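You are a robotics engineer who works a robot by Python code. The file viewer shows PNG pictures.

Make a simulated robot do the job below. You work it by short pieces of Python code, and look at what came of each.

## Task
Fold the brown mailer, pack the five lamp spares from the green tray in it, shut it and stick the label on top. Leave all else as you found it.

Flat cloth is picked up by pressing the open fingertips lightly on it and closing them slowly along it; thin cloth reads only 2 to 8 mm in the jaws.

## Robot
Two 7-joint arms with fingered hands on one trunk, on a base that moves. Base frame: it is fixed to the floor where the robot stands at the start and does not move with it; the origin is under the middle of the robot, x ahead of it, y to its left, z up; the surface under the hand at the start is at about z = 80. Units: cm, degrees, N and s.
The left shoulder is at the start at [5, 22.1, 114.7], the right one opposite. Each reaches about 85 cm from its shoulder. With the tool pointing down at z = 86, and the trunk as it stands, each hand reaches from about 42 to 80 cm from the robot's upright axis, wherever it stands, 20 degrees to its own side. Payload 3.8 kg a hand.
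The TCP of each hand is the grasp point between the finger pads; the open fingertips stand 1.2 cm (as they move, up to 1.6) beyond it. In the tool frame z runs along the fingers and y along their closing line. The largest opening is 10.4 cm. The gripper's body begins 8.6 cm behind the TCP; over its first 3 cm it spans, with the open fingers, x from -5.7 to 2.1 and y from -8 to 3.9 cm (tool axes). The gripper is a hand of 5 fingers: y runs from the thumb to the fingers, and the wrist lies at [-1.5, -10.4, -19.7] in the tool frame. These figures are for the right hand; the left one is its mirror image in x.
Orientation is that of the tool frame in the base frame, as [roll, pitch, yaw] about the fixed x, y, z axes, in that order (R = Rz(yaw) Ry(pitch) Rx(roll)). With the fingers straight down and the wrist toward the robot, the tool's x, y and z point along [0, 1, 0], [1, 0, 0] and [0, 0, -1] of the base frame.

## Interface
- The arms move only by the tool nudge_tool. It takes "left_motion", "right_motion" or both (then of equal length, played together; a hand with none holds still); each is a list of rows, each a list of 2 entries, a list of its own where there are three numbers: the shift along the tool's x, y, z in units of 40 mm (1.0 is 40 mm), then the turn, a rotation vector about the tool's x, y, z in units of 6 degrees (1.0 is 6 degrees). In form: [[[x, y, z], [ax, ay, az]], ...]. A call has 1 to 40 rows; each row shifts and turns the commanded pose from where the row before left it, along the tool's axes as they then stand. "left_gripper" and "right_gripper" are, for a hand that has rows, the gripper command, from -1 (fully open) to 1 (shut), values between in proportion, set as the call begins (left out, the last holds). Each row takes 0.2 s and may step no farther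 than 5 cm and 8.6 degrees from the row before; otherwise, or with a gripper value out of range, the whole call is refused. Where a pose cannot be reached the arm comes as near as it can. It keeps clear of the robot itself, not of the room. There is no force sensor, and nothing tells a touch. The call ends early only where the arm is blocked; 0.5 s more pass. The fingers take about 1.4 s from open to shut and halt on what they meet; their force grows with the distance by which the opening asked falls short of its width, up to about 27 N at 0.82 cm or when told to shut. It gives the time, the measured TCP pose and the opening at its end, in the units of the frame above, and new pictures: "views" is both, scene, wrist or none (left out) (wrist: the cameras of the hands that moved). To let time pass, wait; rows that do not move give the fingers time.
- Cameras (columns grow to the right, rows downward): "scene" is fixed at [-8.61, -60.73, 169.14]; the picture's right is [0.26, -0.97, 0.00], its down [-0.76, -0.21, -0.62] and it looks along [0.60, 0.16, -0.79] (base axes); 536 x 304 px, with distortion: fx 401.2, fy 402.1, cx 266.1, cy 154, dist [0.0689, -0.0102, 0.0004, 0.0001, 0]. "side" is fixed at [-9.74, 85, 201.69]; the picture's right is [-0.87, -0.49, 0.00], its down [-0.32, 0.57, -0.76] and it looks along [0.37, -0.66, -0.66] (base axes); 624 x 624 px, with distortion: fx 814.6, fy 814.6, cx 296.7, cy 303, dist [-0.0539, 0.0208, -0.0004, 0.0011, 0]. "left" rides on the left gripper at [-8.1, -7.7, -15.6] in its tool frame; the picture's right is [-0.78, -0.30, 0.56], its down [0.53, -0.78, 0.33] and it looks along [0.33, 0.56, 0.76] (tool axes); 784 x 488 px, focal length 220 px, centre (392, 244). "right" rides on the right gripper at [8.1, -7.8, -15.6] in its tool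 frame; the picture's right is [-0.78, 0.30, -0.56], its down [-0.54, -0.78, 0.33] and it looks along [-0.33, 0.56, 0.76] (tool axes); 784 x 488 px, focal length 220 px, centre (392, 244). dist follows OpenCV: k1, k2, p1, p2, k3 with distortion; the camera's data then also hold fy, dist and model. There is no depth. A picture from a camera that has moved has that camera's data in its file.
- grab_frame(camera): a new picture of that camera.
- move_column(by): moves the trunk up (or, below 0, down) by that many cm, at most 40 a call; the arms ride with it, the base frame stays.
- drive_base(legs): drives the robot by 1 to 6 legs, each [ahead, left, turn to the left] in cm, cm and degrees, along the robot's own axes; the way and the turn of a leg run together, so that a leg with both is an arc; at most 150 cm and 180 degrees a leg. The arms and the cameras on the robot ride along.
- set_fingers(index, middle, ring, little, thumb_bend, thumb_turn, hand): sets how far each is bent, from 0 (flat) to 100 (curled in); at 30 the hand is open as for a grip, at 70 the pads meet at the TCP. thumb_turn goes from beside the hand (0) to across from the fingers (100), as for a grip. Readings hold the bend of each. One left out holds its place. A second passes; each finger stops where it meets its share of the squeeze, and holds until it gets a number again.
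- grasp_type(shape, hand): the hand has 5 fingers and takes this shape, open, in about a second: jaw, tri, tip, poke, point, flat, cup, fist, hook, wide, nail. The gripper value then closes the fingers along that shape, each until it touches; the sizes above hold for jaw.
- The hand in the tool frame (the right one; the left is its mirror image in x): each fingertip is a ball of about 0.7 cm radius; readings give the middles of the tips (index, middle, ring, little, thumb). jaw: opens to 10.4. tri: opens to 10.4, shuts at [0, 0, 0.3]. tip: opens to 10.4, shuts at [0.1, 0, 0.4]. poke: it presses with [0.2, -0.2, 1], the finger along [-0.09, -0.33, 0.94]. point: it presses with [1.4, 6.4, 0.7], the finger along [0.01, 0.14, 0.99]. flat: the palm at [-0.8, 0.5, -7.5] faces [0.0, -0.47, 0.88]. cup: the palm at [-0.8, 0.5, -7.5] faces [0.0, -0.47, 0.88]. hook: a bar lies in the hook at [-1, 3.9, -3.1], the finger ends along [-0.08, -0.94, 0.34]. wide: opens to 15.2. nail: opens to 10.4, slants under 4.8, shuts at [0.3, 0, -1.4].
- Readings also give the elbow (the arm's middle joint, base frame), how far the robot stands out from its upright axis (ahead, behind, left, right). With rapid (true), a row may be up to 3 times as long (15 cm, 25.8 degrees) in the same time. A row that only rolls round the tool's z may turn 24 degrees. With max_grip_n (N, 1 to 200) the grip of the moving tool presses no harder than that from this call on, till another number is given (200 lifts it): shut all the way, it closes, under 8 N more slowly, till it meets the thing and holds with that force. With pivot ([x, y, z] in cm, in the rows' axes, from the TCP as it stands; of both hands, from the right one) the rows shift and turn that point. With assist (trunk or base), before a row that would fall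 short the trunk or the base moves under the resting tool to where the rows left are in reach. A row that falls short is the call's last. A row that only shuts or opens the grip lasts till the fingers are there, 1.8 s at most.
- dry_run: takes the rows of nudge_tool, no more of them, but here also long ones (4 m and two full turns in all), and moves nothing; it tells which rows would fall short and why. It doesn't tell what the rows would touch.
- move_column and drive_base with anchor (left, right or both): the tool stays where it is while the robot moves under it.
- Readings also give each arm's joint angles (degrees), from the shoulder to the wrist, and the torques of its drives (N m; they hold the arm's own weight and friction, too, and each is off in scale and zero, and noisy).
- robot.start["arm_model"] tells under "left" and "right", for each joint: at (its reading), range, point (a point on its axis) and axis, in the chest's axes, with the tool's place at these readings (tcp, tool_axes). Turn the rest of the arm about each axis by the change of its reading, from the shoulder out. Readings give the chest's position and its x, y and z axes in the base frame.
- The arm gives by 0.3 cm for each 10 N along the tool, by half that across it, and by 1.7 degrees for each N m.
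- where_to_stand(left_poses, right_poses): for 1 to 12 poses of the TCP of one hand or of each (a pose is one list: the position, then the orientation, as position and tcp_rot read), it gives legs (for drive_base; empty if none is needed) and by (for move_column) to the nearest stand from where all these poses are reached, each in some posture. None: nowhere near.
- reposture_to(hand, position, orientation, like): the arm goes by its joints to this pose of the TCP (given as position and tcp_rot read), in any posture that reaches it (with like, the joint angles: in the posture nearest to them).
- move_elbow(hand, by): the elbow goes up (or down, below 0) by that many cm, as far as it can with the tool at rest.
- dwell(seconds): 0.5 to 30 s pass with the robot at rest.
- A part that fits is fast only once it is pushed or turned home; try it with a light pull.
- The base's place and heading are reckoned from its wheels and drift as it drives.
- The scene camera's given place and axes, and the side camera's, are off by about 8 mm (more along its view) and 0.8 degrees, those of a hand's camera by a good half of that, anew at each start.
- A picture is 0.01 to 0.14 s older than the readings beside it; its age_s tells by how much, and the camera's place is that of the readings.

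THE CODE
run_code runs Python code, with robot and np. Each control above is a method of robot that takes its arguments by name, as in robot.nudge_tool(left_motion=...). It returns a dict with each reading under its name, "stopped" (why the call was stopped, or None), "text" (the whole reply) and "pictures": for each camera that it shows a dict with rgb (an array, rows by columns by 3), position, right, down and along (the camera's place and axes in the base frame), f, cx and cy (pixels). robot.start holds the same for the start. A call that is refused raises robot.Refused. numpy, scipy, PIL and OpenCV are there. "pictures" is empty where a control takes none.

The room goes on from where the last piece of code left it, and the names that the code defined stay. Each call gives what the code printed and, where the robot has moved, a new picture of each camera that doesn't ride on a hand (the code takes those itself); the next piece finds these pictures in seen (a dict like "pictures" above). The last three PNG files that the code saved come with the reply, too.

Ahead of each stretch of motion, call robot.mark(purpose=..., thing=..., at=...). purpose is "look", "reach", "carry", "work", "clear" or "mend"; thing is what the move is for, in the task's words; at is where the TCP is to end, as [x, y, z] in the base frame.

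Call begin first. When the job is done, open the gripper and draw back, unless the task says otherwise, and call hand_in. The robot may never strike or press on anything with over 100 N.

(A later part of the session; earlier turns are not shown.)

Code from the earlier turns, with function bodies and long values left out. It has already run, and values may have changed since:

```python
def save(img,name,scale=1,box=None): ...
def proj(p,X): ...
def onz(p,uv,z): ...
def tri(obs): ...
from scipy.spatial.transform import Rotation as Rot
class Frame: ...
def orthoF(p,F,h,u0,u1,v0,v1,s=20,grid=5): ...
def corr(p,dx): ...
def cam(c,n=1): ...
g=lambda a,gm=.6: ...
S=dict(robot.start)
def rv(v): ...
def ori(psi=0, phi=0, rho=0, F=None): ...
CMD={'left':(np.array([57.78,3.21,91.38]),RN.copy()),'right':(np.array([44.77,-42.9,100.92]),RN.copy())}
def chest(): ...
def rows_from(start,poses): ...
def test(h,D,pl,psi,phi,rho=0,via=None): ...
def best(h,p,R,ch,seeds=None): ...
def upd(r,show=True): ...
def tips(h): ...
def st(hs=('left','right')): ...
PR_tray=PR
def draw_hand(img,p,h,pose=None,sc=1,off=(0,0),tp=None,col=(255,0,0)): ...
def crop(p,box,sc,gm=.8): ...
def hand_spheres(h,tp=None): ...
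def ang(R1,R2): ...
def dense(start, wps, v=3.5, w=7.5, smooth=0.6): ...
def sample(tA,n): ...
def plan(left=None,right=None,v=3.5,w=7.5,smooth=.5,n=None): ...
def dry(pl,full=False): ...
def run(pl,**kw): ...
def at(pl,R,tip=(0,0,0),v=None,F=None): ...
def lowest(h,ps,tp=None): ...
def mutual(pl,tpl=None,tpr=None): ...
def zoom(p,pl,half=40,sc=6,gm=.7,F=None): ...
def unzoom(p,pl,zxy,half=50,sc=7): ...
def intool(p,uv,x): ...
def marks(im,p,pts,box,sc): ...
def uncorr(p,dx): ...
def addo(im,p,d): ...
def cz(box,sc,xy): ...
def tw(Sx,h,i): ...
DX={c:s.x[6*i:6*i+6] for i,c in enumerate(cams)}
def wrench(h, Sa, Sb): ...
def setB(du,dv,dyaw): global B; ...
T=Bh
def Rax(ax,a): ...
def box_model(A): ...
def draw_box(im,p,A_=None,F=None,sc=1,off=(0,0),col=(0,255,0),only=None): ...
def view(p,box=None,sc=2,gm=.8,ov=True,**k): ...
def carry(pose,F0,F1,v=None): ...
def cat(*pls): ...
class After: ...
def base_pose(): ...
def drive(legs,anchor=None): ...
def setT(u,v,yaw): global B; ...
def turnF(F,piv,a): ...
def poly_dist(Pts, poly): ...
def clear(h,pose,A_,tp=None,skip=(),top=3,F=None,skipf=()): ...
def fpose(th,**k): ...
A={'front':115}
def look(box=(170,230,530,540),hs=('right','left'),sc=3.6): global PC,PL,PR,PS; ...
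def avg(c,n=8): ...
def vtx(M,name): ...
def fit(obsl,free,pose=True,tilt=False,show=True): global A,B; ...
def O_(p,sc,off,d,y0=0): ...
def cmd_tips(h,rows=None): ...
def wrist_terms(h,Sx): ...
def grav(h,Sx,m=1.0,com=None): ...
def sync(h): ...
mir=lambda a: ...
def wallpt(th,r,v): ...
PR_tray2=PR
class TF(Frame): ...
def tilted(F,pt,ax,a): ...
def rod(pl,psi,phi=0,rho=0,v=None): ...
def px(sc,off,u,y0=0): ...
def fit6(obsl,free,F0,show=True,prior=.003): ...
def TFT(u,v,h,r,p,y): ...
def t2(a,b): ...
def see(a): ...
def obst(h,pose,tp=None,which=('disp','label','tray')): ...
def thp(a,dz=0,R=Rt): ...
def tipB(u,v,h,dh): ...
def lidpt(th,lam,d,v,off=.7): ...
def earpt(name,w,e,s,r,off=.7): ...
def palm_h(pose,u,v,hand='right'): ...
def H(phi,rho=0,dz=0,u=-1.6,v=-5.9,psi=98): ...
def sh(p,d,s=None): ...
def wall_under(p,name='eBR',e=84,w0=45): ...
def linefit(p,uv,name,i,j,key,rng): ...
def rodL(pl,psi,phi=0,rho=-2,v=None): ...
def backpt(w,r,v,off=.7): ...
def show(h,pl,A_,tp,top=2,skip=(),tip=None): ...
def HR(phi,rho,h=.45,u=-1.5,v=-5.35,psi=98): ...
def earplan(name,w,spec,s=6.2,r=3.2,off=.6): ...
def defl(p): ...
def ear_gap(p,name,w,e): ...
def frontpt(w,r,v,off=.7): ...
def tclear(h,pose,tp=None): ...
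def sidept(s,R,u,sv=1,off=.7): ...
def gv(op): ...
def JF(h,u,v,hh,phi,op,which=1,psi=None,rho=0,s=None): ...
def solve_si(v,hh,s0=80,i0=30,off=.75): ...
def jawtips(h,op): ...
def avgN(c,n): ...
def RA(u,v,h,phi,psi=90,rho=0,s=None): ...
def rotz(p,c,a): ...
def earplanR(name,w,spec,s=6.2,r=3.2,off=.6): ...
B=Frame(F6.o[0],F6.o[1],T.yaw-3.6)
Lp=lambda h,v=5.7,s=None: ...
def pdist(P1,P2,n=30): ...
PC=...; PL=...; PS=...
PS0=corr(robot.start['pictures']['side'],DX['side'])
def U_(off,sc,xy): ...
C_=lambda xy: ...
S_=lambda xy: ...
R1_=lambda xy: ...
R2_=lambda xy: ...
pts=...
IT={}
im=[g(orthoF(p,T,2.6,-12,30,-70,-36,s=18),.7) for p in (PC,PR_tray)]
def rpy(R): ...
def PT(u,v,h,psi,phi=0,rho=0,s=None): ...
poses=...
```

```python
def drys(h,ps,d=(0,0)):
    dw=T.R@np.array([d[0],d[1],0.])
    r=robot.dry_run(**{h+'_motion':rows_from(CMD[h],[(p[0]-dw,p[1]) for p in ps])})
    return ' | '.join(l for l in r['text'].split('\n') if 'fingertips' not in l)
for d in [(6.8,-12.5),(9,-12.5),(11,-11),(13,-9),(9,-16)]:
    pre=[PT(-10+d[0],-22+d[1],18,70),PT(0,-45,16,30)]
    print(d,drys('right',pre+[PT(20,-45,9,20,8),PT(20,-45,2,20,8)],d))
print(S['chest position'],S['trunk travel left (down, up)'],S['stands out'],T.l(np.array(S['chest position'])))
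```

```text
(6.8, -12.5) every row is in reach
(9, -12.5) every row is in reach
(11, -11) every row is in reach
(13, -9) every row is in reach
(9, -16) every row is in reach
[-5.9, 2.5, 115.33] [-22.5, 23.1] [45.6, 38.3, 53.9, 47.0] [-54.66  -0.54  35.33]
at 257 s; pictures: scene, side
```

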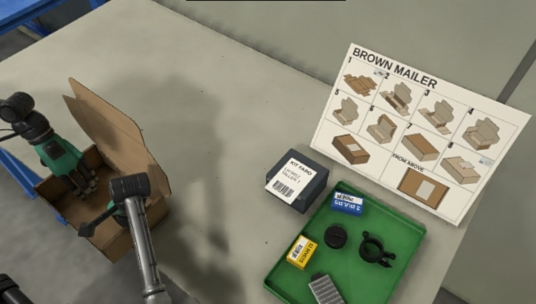

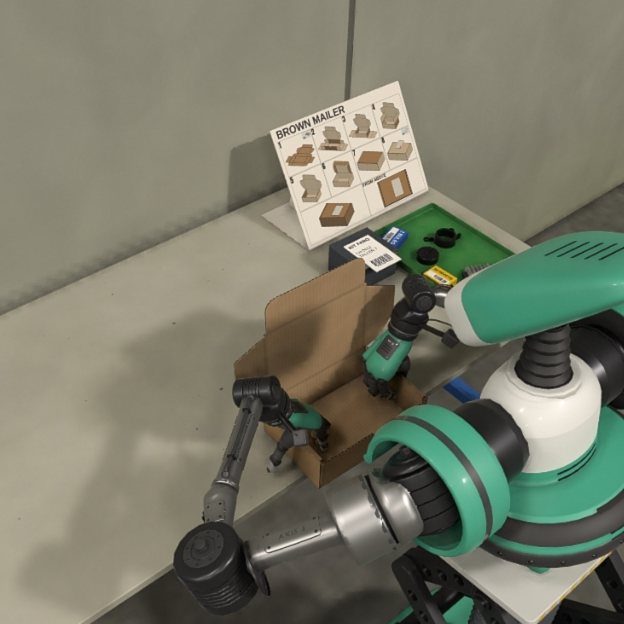

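```python
PHL=(B.w([-1.75,12.4,2.95]),ori(-90,-8,0));PHR=(B.w([-.72,-12.42,2.85]),ori(90,-12,0))
p1=plan(left=[PHL],right=[PHR],v=.6,w=3,smooth=.25)
n=len(p1['left']);p1={h:p1[h]+[p1[h][-1]]*(8-n) for h in p1}
with After(p1): p2=plan(left=[sh(PHL,(0,0,1.3))],right=[sh(PHR,(0,0,1.3))],v=.5,smooth=.3)
pl=cat(p1,p2)
if dry(pl):
    robot.mark(purpose='reach',thing='brown mailer',at=list(map(float,PHL[0])))
    r=run(p1,left_gripper=1,max_grip_n=22);print(r['stopped']);st()
    if S['left_finger_gap']<1.5:
        dw=T.R@np.array([7.5,-12.5,0])
        robot.mark(purpose='carry',thing='brown mailer',at=list(map(float,PHR[0]+dw)))
        r=run(p2);print(r['stopped']);st()
        look()
```

```text
12 rows: every row is in reach
TEXT: left joints allow a turn about the tool's z of: [160.0, -120.0] | right joints allow a turn about the tool's z of: [100.0, -170.0]
None
left tcp [-1.79 12.4   2.85] err [-0.04 -0.   -0.1 ] rot err [ 0.2  -0.2  -0.29] gap 6.05 bend [31.0, 53.0, 57.0, 54.0, 51.0, 100.0]
   tips [[-2.4, 6.88, 1.72], [-0.67, 9.57, 1.99], [0.93, 9.87, 2.48], [2.32, 9.2, 3.6], [-1.8, 15.42, 3.01]]
   q [54.7, 61.3, -60.1, 118.2, 88.4, -69.4, -44.7] elbow [26.91, 39.7, 104.78]
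right tcp [ -0.62 -12.18   2.92] err [0.1  0.24 0.07] rot err [ 0.   -0.1   0.11] gap 0.8 bend [69.0, 70.0, 70.0, 71.0, 66.0, 100.0]
   tips [[-1.17, -11.29, 2.38], [0.45, -11.38, 2.53], [2.17, -11.42, 2.93], [3.54, -11.29, 3.99], [-0.61, -13.3, 2.93]]
   q [41.4, 42.0, -44.6, 118.1, 68.5, -85.8, -32.2] elbow [-2.74, -41.94, 96.75]
at 261 s; pictures: scene, side
```

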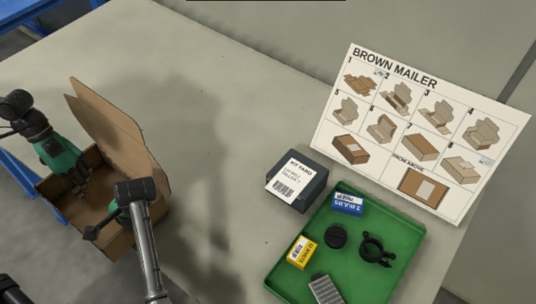

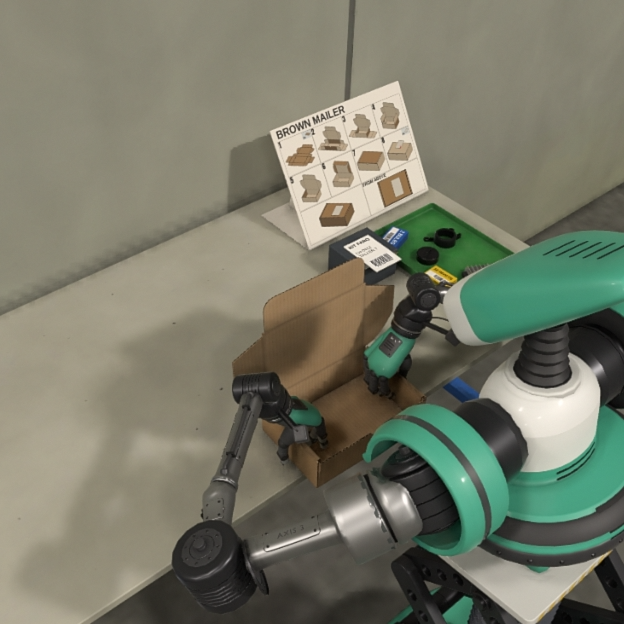

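```python
st()
look()
```

```text
left tcp [-1.79 12.4   2.85] err [-0.04 -0.   -0.1 ] rot err [ 0.2  -0.2  -0.29] gap 6.05 bend [31.0, 53.0, 57.0, 54.0, 51.0, 100.0]
   tips [[-2.4, 6.88, 1.72], [-0.67, 9.57, 1.99], [0.93, 9.87, 2.48], [2.32, 9.2, 3.6], [-1.8, 15.42, 3.01]]
   q [54.7, 61.3, -60.1, 118.2, 88.4, -69.4, -44.7] elbow [26.91, 39.7, 104.78]
right tcp [ -0.62 -12.18   2.92] err [0.1  0.24 0.07] rot err [ 0.   -0.1   0.11] gap 0.8 bend [69.0, 70.0, 70.0, 71.0, 66.0, 100.0]
   tips [[-1.17, -11.29, 2.38], [0.45, -11.38, 2.53], [2.17, -11.42, 2.93], [3.54, -11.29, 3.99], [-0.61, -13.3, 2.93]]
   q [41.4, 42.0, -44.6, 118.1, 68.5, -85.8, -32.2] elbow [-2.74, -41.94, 96.75]
at 262 s; pictures: hc.png, side.png
```

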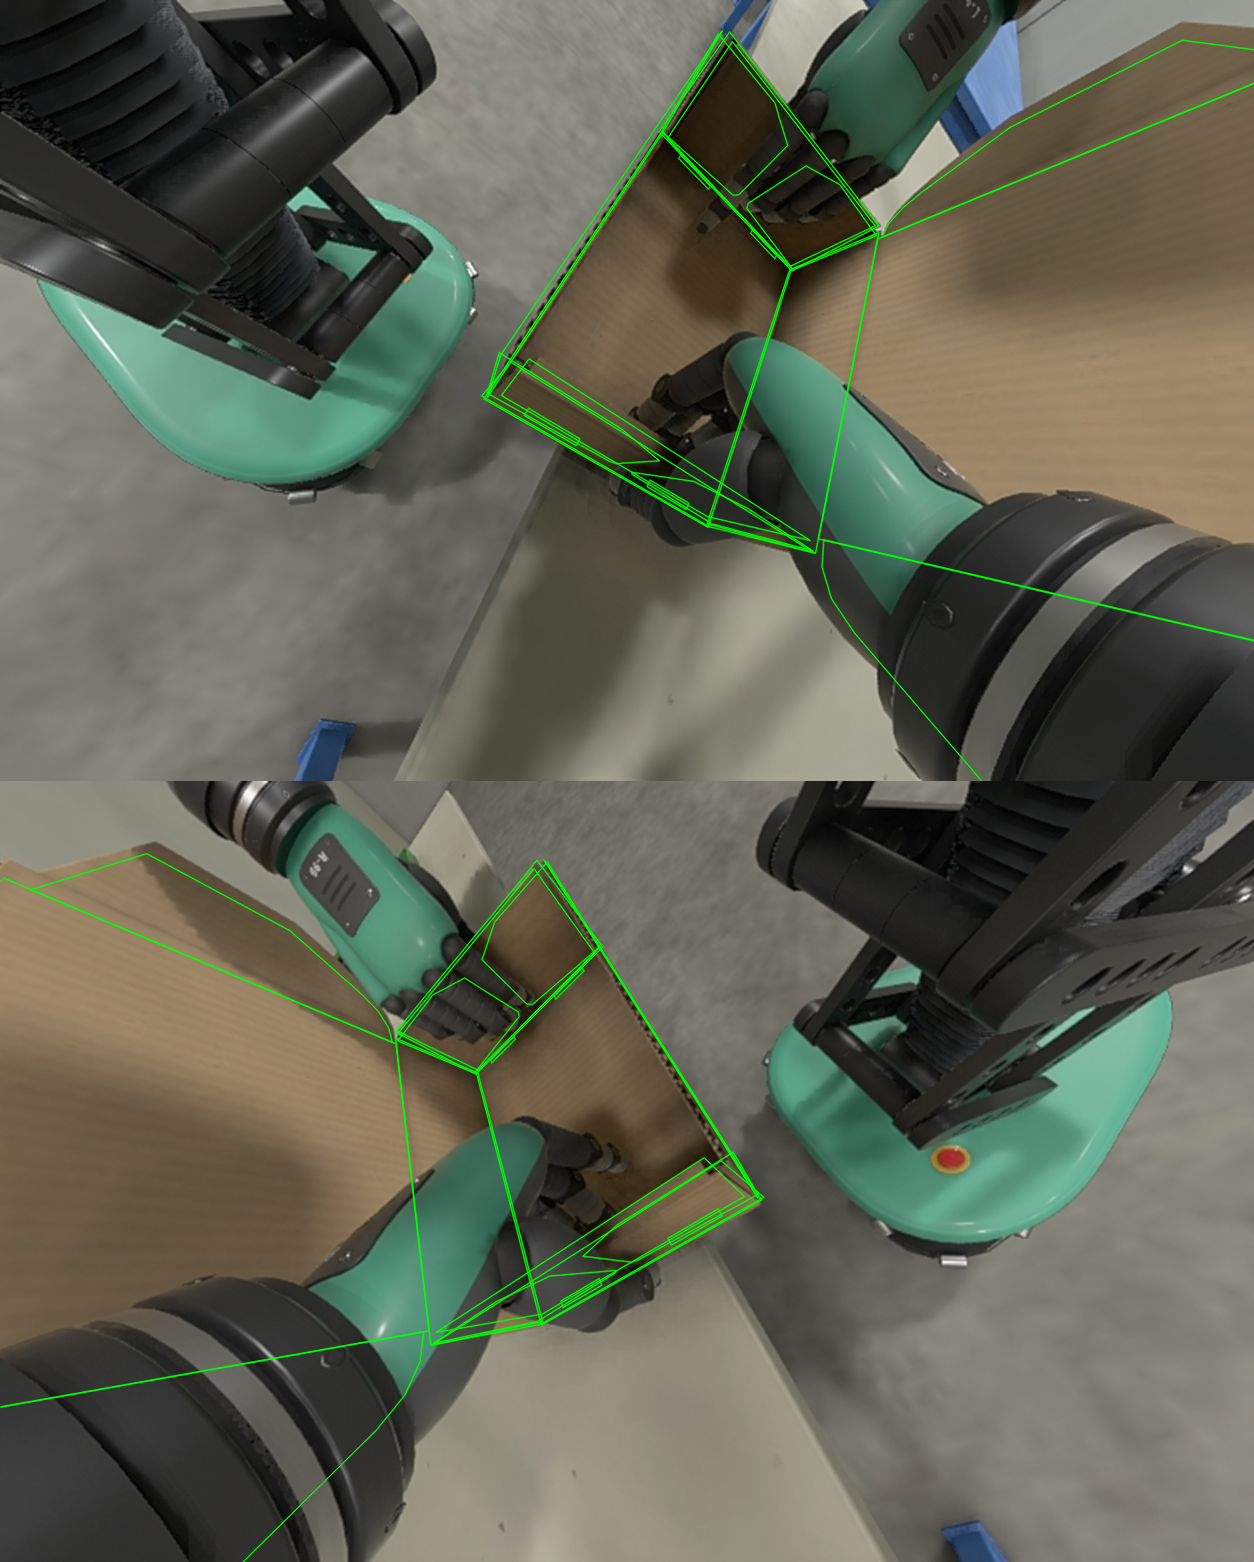

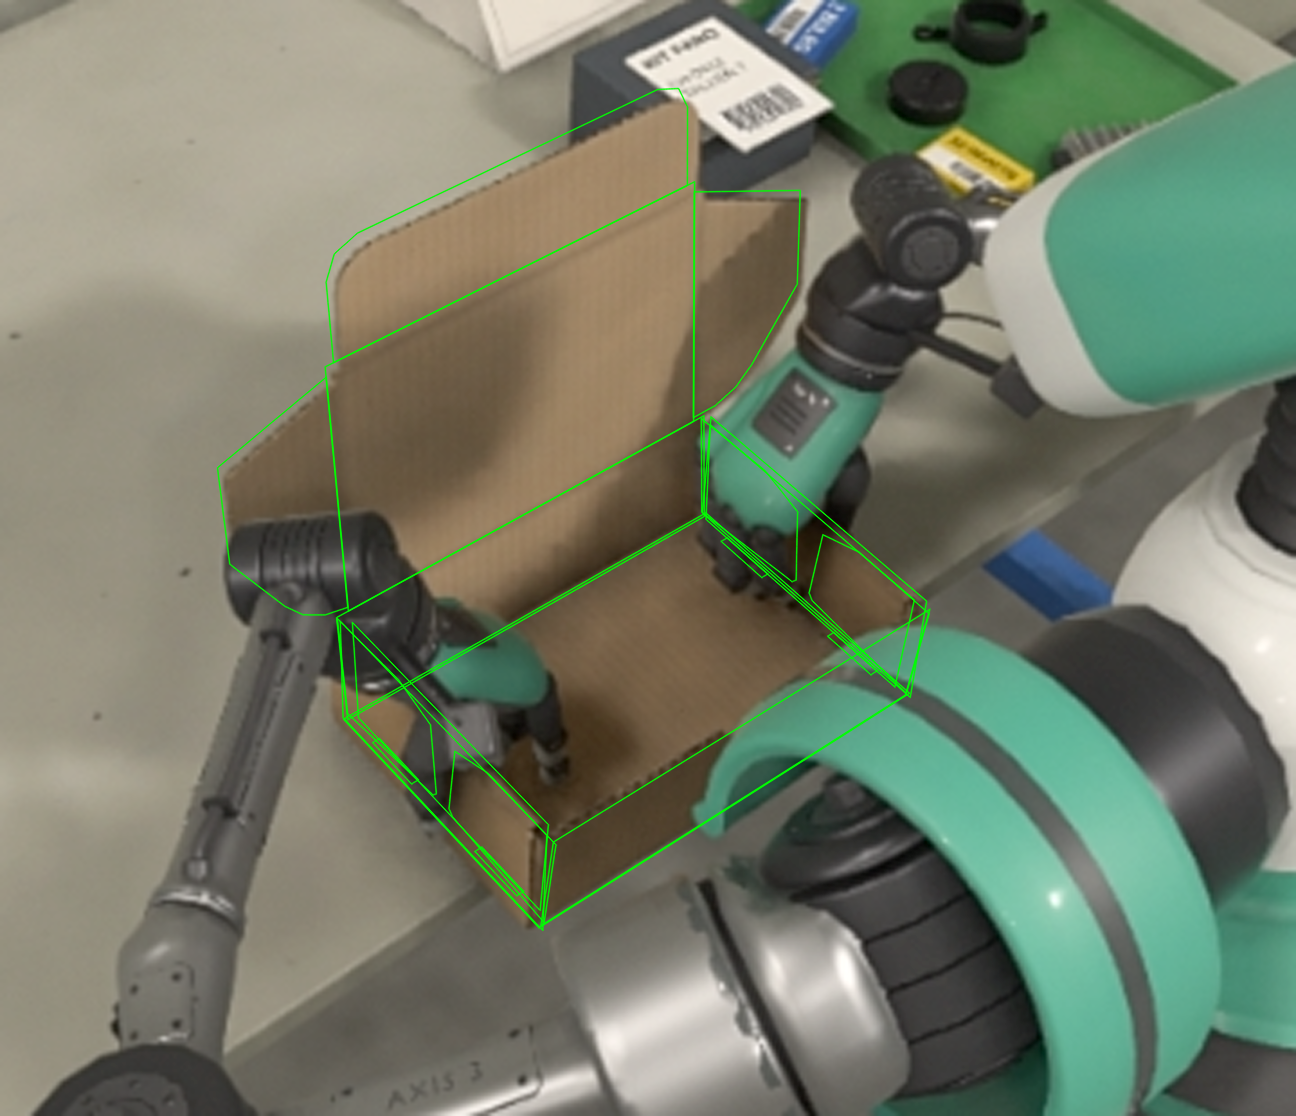

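```python
robot.mark(purpose="mend",thing="brown mailer (grip on left wall)",at=list(map(float,PHL[0])))
z=[[[0,0,0],[0,0,0]]]
upd(robot.nudge_tool(left_motion=z,left_gripper=gv(7.0)));print(S['left_bend'],S['left_finger_gap'])
upd(robot.nudge_tool(left_motion=z,left_gripper=1.0));st()
```

```text
TEXT: left joints allow a turn about the tool's z of: [160.0, -120.0]
[32.0, 43.0, 43.0, 43.0, 45.0, 99.0] 7.41
TEXT: left joints allow a turn about the tool's z of: [160.0, -120.0]
left tcp [-1.8  12.39  2.82] err [-0.05 -0.01 -0.13] rot err [ 0.1  -0.1  -0.29] gap 0.88 bend [65.0, 69.0, 70.0, 71.0, 65.0, 100.0]
   tips [[-2.32, 11.13, 2.29], [-0.66, 11.57, 2.33], [0.99, 11.68, 2.6], [2.44, 11.58, 3.91], [-1.85, 13.88, 2.75]]
   q [54.7, 61.3, -60.1, 118.2, 88.4, -69.4, -44.8] elbow [26.85, 39.48, 104.72]
right tcp [ -0.59 -12.15   2.91] err [0.13 0.27 0.06] rot err [ 0.   -0.1   0.11] gap 0.84 bend [70.0, 70.0, 71.0, 71.0, 66.0, 100.0]
   tips [[-1.19, -11.32, 2.48], [0.46, -11.29, 2.63], [2.15, -11.29, 2.99], [3.57, -11.27, 3.98], [-0.64, -13.31, 2.96]]
   q [41.5, 41.9, -44.7, 118.0, 68.5, -85.8, -32.1] elbow [-2.76, -41.48, 96.46]
at 267 s; pictures: scene, side
```

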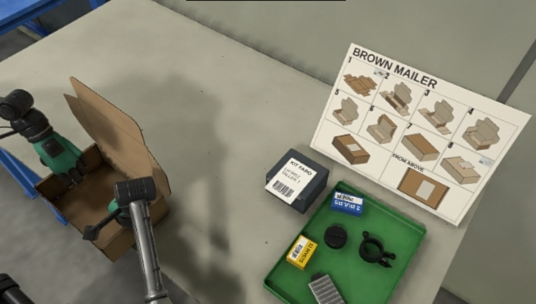

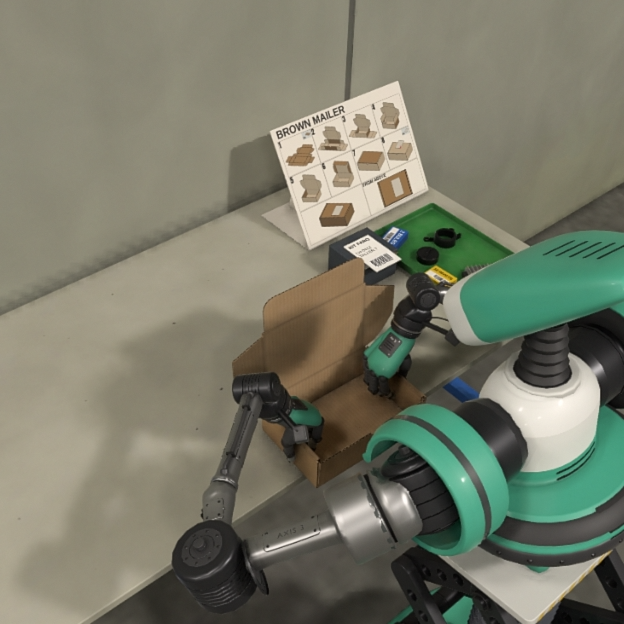

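```python
PR=cam('right',3)
for uv in [(300/1.6,778/1.6),(315/1.6,720/1.6),(355/1.6,725/1.6),(335/1.6,778/1.6),(472/1.6,275/1.6),(470/1.6,315/1.6),(302/1.6,497/1.6)]:
    print(np.round(uv), T.l(onz(PR,uv,3.0)).round(1))
print(S['stands out'],S['robot x, y, heading'], T.l(np.r_[S['robot x, y, heading'][:2],80]))
p2=plan(left=[sh(PHL,(0,0,1.3))],right=[sh(PHR,(0,0,1.3))],v=0.7)
dry(p2)
```

```text
[188. 486.] [[-14.4 -73.8 -77. ]]
[197. 450.] [[-17.3 -65.2 -77. ]]
[222. 453.] [[-10.2 -65.1 -77. ]]
[209. 486.] [[ -8.8 -73.4 -77. ]]
[295. 172.] [[-39.9  31.9 -77. ]]
[294. 197.] [[-34.8  21.7 -77. ]]
[189. 311.] [[-41.3 -30.7 -77. ]]
[45.7, 38.3, 54.0, 47.7] [-6.38, 2.79, -21.5] [-55.21  -0.44   0.  ]
4 rows: every row is in reach
at 267 s; pictures: scene, side
```

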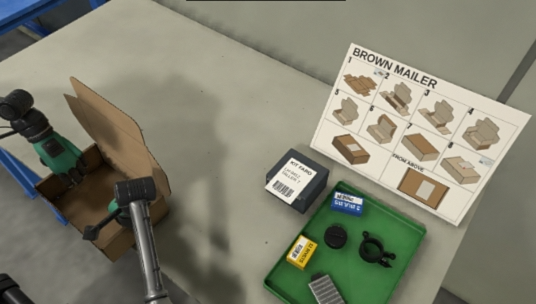

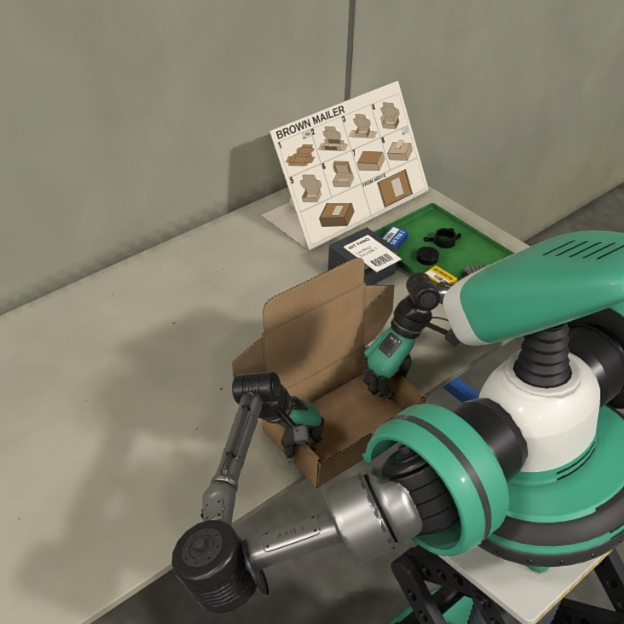

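```python
tgt=PHR[0]+T.R@np.array([7.5,-12.5,0])
robot.mark(purpose="carry",thing="brown mailer",at=list(map(float,tgt)))
run(p2)
F0=base_pose()
r=drive([[7.6,-12.45,0]])
F1=base_pose()
sync('left');sync('right')
Bold=B
o,R=carry((B.o,B.R),F0,F1)
B=Frame(o[0],o[1],np.degrees(np.arctan2(R[1,0],R[0,0])))
print('B in T',T.l(B.o),np.degrees(np.arctan2(R[1,0],R[0,0]))+21.13)
st();look(box=(200,200,560,510))
```

```text
TEXT: left joints allow a turn about the tool's z of: [160.0, -120.0] | right joints allow a turn about the tool's z of: [100.0, -170.0]
base [-4.05, -11.84, -21.2] in T [-47.76 -13.25   0.  ]
sync left dp [-0.03  0.19 -0.06] dang 0.64 norms 1.0 1.001
sync right dp [ 0.1   0.36 -0.03] dang 0.16 norms 1.0 1.0
B in T [ -8.   -10.61   0.  ] -2.183620967669089
left tcp [-1.72 12.56  4.11] err [ 0.06 -0.03 -0.08] rot err [ 0.1  -0.04 -0.05] gap 0.24 bend [70.0, 70.0, 70.0, 71.0, 66.0, 100.0]
   tips [[-2.03, 11.9, 3.66], [-0.63, 11.9, 3.62], [0.91, 11.82, 4.01], [2.54, 11.82, 5.2], [-1.68, 13.85, 4.01]]
   q [55.6, 61.5, -59.2, 118.9, 89.6, -70.8, -44.3] elbow [29.45, 25.42, 104.95]
right tcp [ -0.51 -12.19   4.06] err [ 0.11 -0.12 -0.06] rot err [-0.01  0.09 -0.1 ] gap 0.76 bend [69.0, 70.0, 70.0, 71.0, 67.0, 100.0]
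   tips [[-1.15, -11.38, 3.46], [0.43, -11.42, 3.65], [2.18, -11.2, 3.98], [3.74, -11.33, 5.15], [-0.62, -13.24, 4.06]]
   q [42.2, 42.2, -43.8, 118.9, 69.8, -87.0, -31.3] elbow [0.08, -55.93, 96.57]
at 271 s; pictures: scene, side, hc.png, side.png
```

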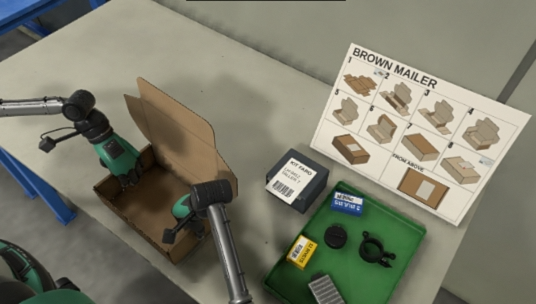

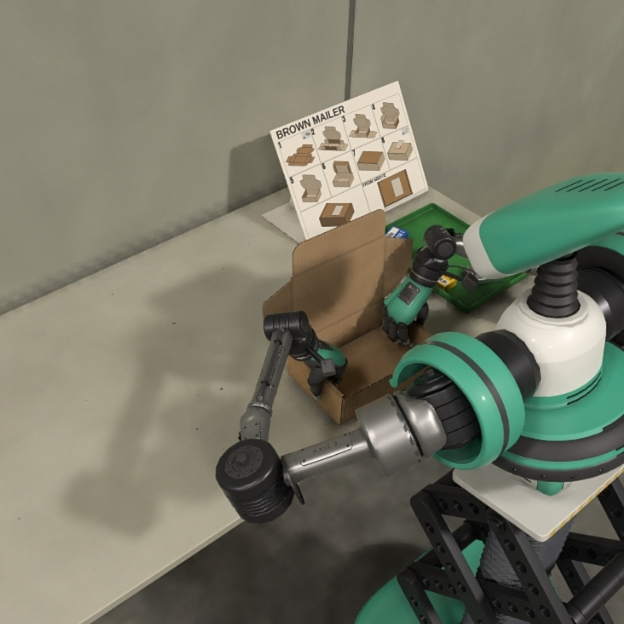

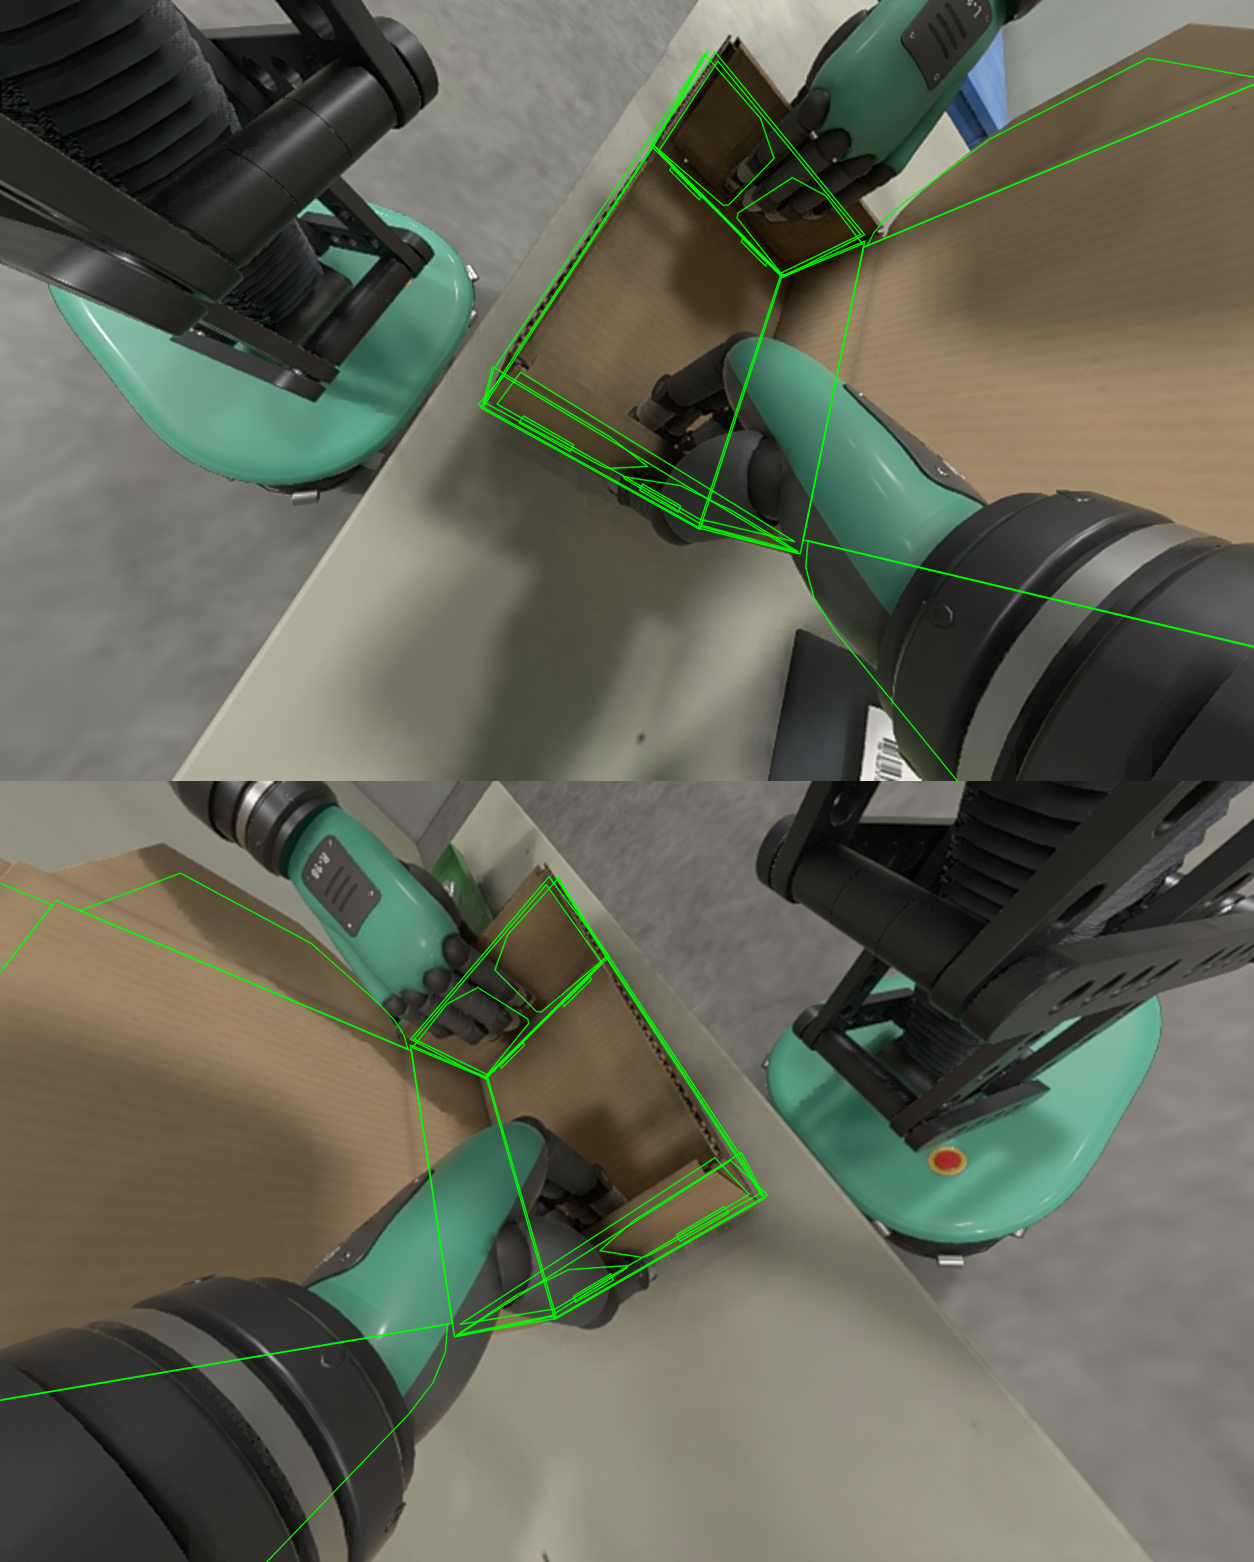

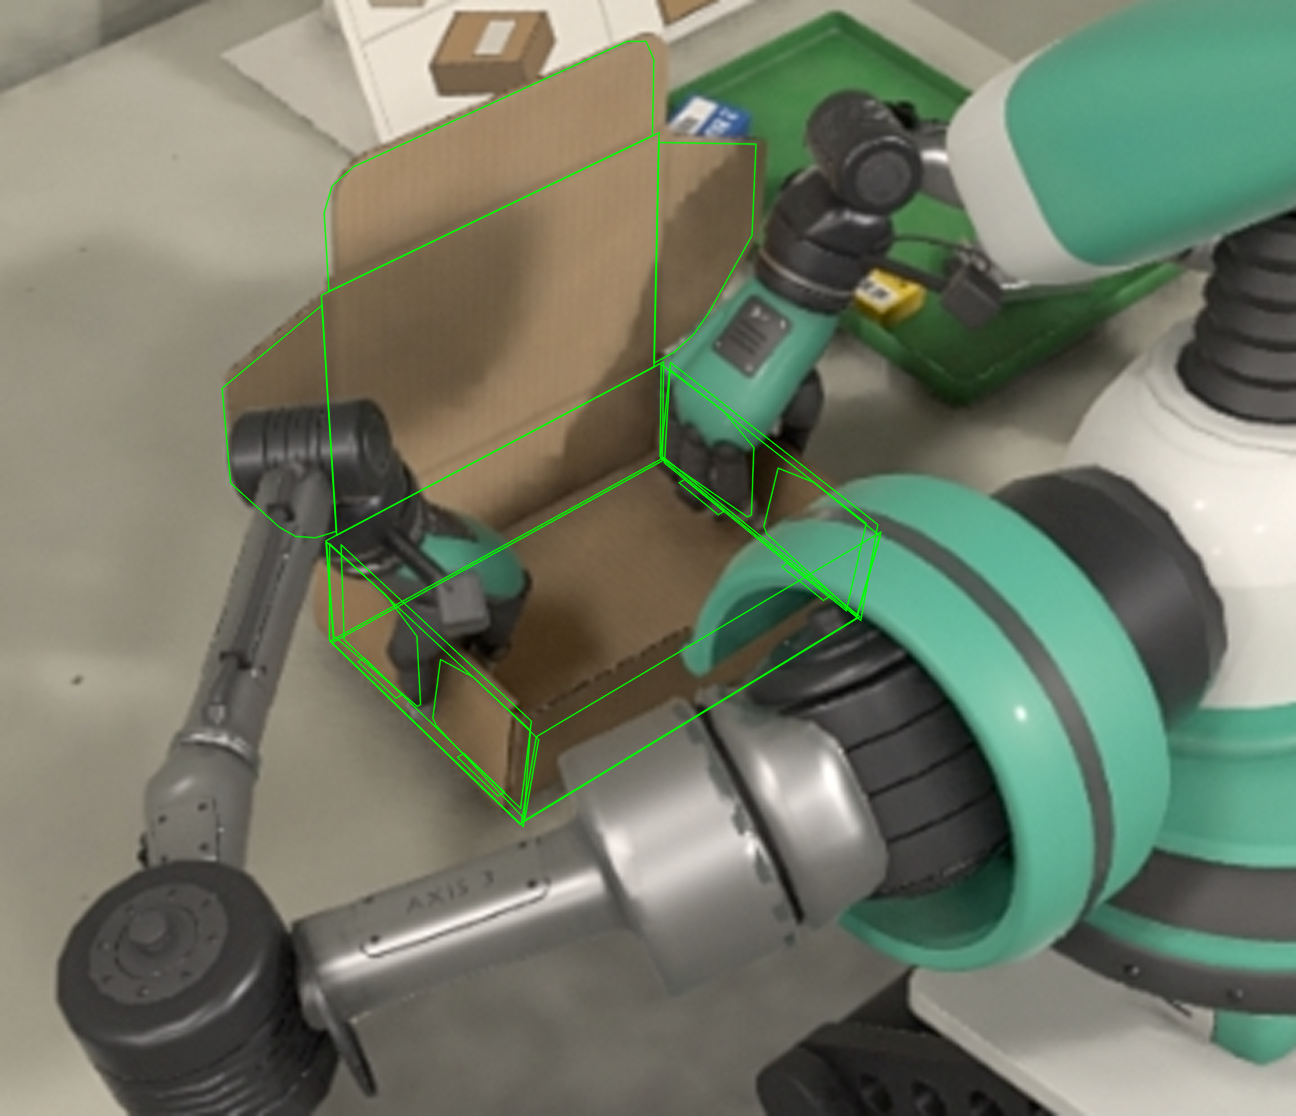

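```python
print(A)
bm=box_model(A)
for k in ['lid','tuck','dR','back','front']: print(k,bm[k].round(2).tolist())
cl,cr=CMD['left'],CMD['right']
pd=plan(left=[sh(cl,(0,0,-1.3))],right=[sh(cr,(0,0,-1.3))],v=0.7)
with After(pd):
    cl2,cr2=CMD['left'],CMD['right']
    pu=plan(left=[sh(cl2,(0,0,7.5),2.5),at((-1,17,13.5),ori(-90,-4)),at((1,24,15),ori(-90,0))],
            right=[sh(cr2,(-0.3,0,7.5),2.5),PT(-12,-31,13.5,65,-6),PT(-10,-44,14,15,0),PT(-4,-54,13,-25,0)],v=3.8,w=8)
tpR=jawtips('right',4.0);tpL=jawtips('left',4.0)
for i,(a,b) in enumerate(zip(pu['left'],pu['right'])):
    print(i,B.l(a[0]).round(1),clear('left',a,A,tpL,top=1),T.l(b[0]).round(1),clear('right',b,A,tpR,top=1),obst('right',b,tpR)[0])
dry(cat(pd,pu))
```

```text
{'front': 84.9, 'back': 84.2, 'lid': 0.8, 'dR': 10.9, 'dL': -1.0, 'eFL': 90.0, 'eFR': 90, 'eBR': 90, 'eBL': 90.0, 'sL': 90.0, 'iL': 180.0, 'sR': 90, 'iR': 180}
lid [[9.08, -11.8, 7.57], [9.08, 11.8, 7.57], [10.51, 11.8, 23.94], [10.51, -11.8, 23.94]]
tuck [[10.51, -11.3, 23.94], [10.51, 11.3, 23.94], [10.94, 11.3, 28.87], [11.06, 10.7, 30.26], [11.11, 9.3, 30.81], [11.11, -9.3, 30.81], [11.06, -10.7, 30.26], [10.94, -11.3, 28.87]]
dR [[9.1, -11.78, 7.85], [8.87, -13.16, 8.17], [8.69, -14.43, 8.99], [8.61, -15.41, 10.2], [8.48, -18.19, 14.83], [9.03, -18.19, 21.16], [10.46, -11.78, 23.29]]
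back [[8.32, -12.55, 0.11], [8.32, 12.55, 0.11], [9.08, 12.55, 7.57], [9.08, -12.55, 7.57]]
front [[-8.32, -12.55, 0.11], [-8.32, 12.55, 0.11], [-8.99, 12.55, 7.58], [-8.99, -12.55, 7.58]]
0 [-1.8 12.6  2.9] [(1.2, 'base', 'middle')] [ -9.1 -22.6   3.2] [(0.9, 'sR', 'thumb')] (13.4, 'tray', 'thumb')
1 [-1.8 12.6  3.2] [(1.5, 'base', 'middle')] [ -9.2 -22.6   5.1] [(1.5, 'sR', 'thumb')] (13.7, 'tray', 'thumb')
2 [-1.8 12.6  3.7] [(1.5, 'iL', 'index')] [ -9.3 -22.6   7.5] [(1.5, 'sR', 'thumb')] (14.3, 'tray', 'thumb')
3 [-1.8 12.6  4.6] [(1.5, 'iL', 'index')] [ -9.5 -23.    9.8] [(1.8, 'iR', 'middle')] (14.9, 'tray', 'thumb')
4 [-1.8 12.6  5.6] [(1.5, 'iL', 'index')] [-10.1 -24.9  11.2] [(1.8, 'iR', 'middle')] (14.2, 'tray', 'thumb')
5 [-1.8 12.6  6.7] [(1.5, 'iL', 'index')] [-11.  -27.7  12.2] [(3.4, 'sR', 'index')] (13.2, 'tray', 'thumb')
6 [-1.8 12.6  7.7] [(1.5, 'iL', 'index')] [-11.7 -30.3  13.2] [(5.2, 'dR', 'little')] (12.7, 'tray', 'thumb')
7 [-1.8 12.6  8.8] [(1.5, 'iL', 'index')] [-11.8 -32.5  13.6] [(5.4, 'dR', 'little')] (12.3, 'tray', 'thumb')
8 [-1.7 12.9  9.8] [(1.6, 'iL', 'middle')] [-11.5 -34.5  13.6] [(6.0, 'dR', 'ring')] (11.1, 'tray', 'ring')
9 [-1.6 13.5 10.8] [(1.9, 'iL', 'middle')] [-11.1 -36.5  13.7] [(7.0, 'dR', 'middle')] (10.3, 'tray', 'ring')
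10 [-1.4 14.5 11.7] [(2.5, 'iL', 'middle')] [-10.8 -38.5  13.8] [(8.4, 'dR', 'middle')] (9.7, 'tray', 'middle')
11 [-1.2 15.8 12.6] [(3.5, 'sL', 'middle')] [-10.5 -40.5  13.9] [(10.1, 'dR', 'index')] (9.7, 'tray', 'middle')
12 [-0.9 17.2 13.3] [(4.5, 'sL', 'middle')] [-10.2 -42.5  13.9] [(11.8, 'dR', 'index')] (9.8, 'tray', 'middle')
13 [-0.5 18.6 13.8] [(5.2, 'dL', 'little')] [ -9.6 -44.5  13.9] [(13.7, 'dR', 'index')] (9.8, 'tray', 'middle')
14 [-0.1 20.1 14.2] [(4.9, 'dL', 'little')] [ -8.6 -46.4  13.8] [(15.7, 'dR', 'index')] (9.6, 'tray', 'middle')
15 [ 0.3 21.6 14.5] [(4.5, 'dL', 'little')] [ -7.4 -48.3  13.6] [(17.9, 'dR', 'index')] (9.4, 'tray', 'middle')
16 [ 0.7 22.8 14.7] [(4.3, 'dL', 'little')] [ -6.3 -50.2  13.4] [(17.5, 'dR', 'cam')] (9.3, 'tray', 'middle')
17 [ 0.9 23.6 14.9] [(4.3, 'dL', 'little')] [ -5.1 -52.2  13.2] [(16.5, 'dR', 'cam')] (9.1, 'tray', 'middle')
18 [ 1.  23.9 15. ] [(4.3, 'dL', 'little')] [ -4.2 -53.7  13. ] [(15.9, 'dR', 'cam')] (8.9, 'tray', 'middle')
19 [ 1. 24. 15.] [(4.3, 'dL', 'little')] [ -4. -54.  13.] [(15.9, 'dR', 'cam')] (8.9, 'tray', 'middle')
24 rows: every row is in reach
at 271 s; pictures: scene, side
```

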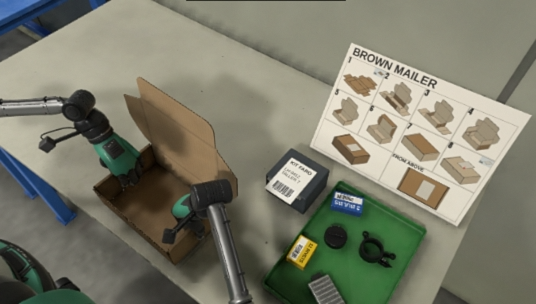

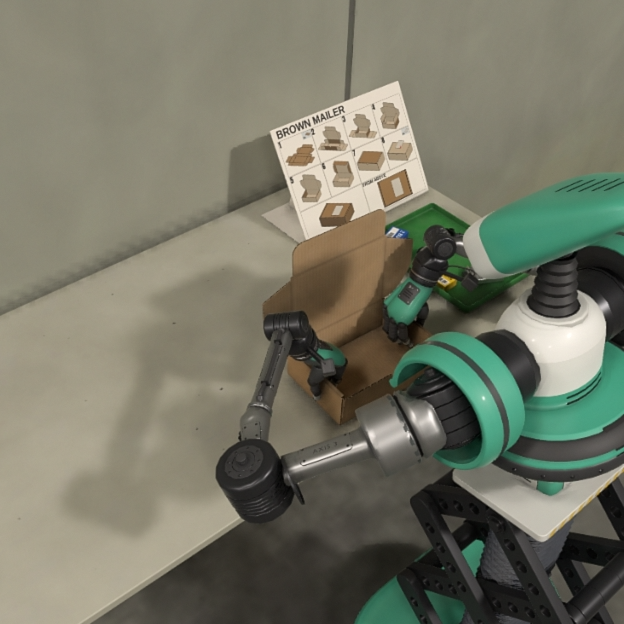

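```python
robot.mark(purpose="carry",thing="brown mailer",at=list(map(float,pd['right'][-1][0])))
run(pd)
robot.mark(purpose="clear",thing="brown mailer",at=list(map(float,pd['right'][-1][0])))
upd(robot.nudge_tool(left_motion=z,right_motion=z,left_gripper=gv(4.5),right_gripper=gv(6.0)))
st();look(box=(200,200,560,510))
save(np.vstack([view(PL,(270,40,420,200),sc=6,gm=.6,ov=False),view(PR,(400,20,550,180),sc=6,gm=.5,ov=False)]),'z.png')
```

```text
TEXT: left joints allow a turn about the tool's z of: [160.0, -120.0] | right joints allow a turn about the tool's z of: [100.0, -170.0]
TEXT: left joints allow a turn about the tool's z of: [160.0, -120.0] | right joints allow a turn about the tool's z of: [100.0, -170.0]
left tcp [-1.7  12.65  2.91] err [0.07 0.05 0.02] rot err [0.   0.17 0.05] gap 4.4 bend [53.0, 53.0, 53.0, 53.0, 54.0, 100.0]
   tips [[-2.33, 9.66, 2.07], [-0.62, 9.85, 2.15], [1.1, 9.64, 2.45], [2.43, 9.22, 3.72], [-1.62, 15.62, 3.1]]
   q [54.5, 61.1, -59.9, 118.0, 88.4, -69.8, -45.0] elbow [29.19, 25.23, 104.47]
right tcp [ -0.66 -12.06   2.79] err [-0.04  0.01 -0.03] rot err [-0.01  0.09 -0.2 ] gap 5.95 bend [47.0, 47.0, 47.0, 47.0, 48.0, 100.0]
   tips [[-1.29, -8.49, 1.57], [0.46, -8.54, 1.65], [2.04, -8.3, 2.03], [3.65, -7.89, 3.07], [-0.67, -15.88, 3.26]]
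   q [41.0, 42.4, -44.5, 118.3, 68.5, -85.5, -32.2] elbow [-0.55, -55.98, 96.5]
at 275 s; pictures: scene, side, hc.png, side.png, z.png
```

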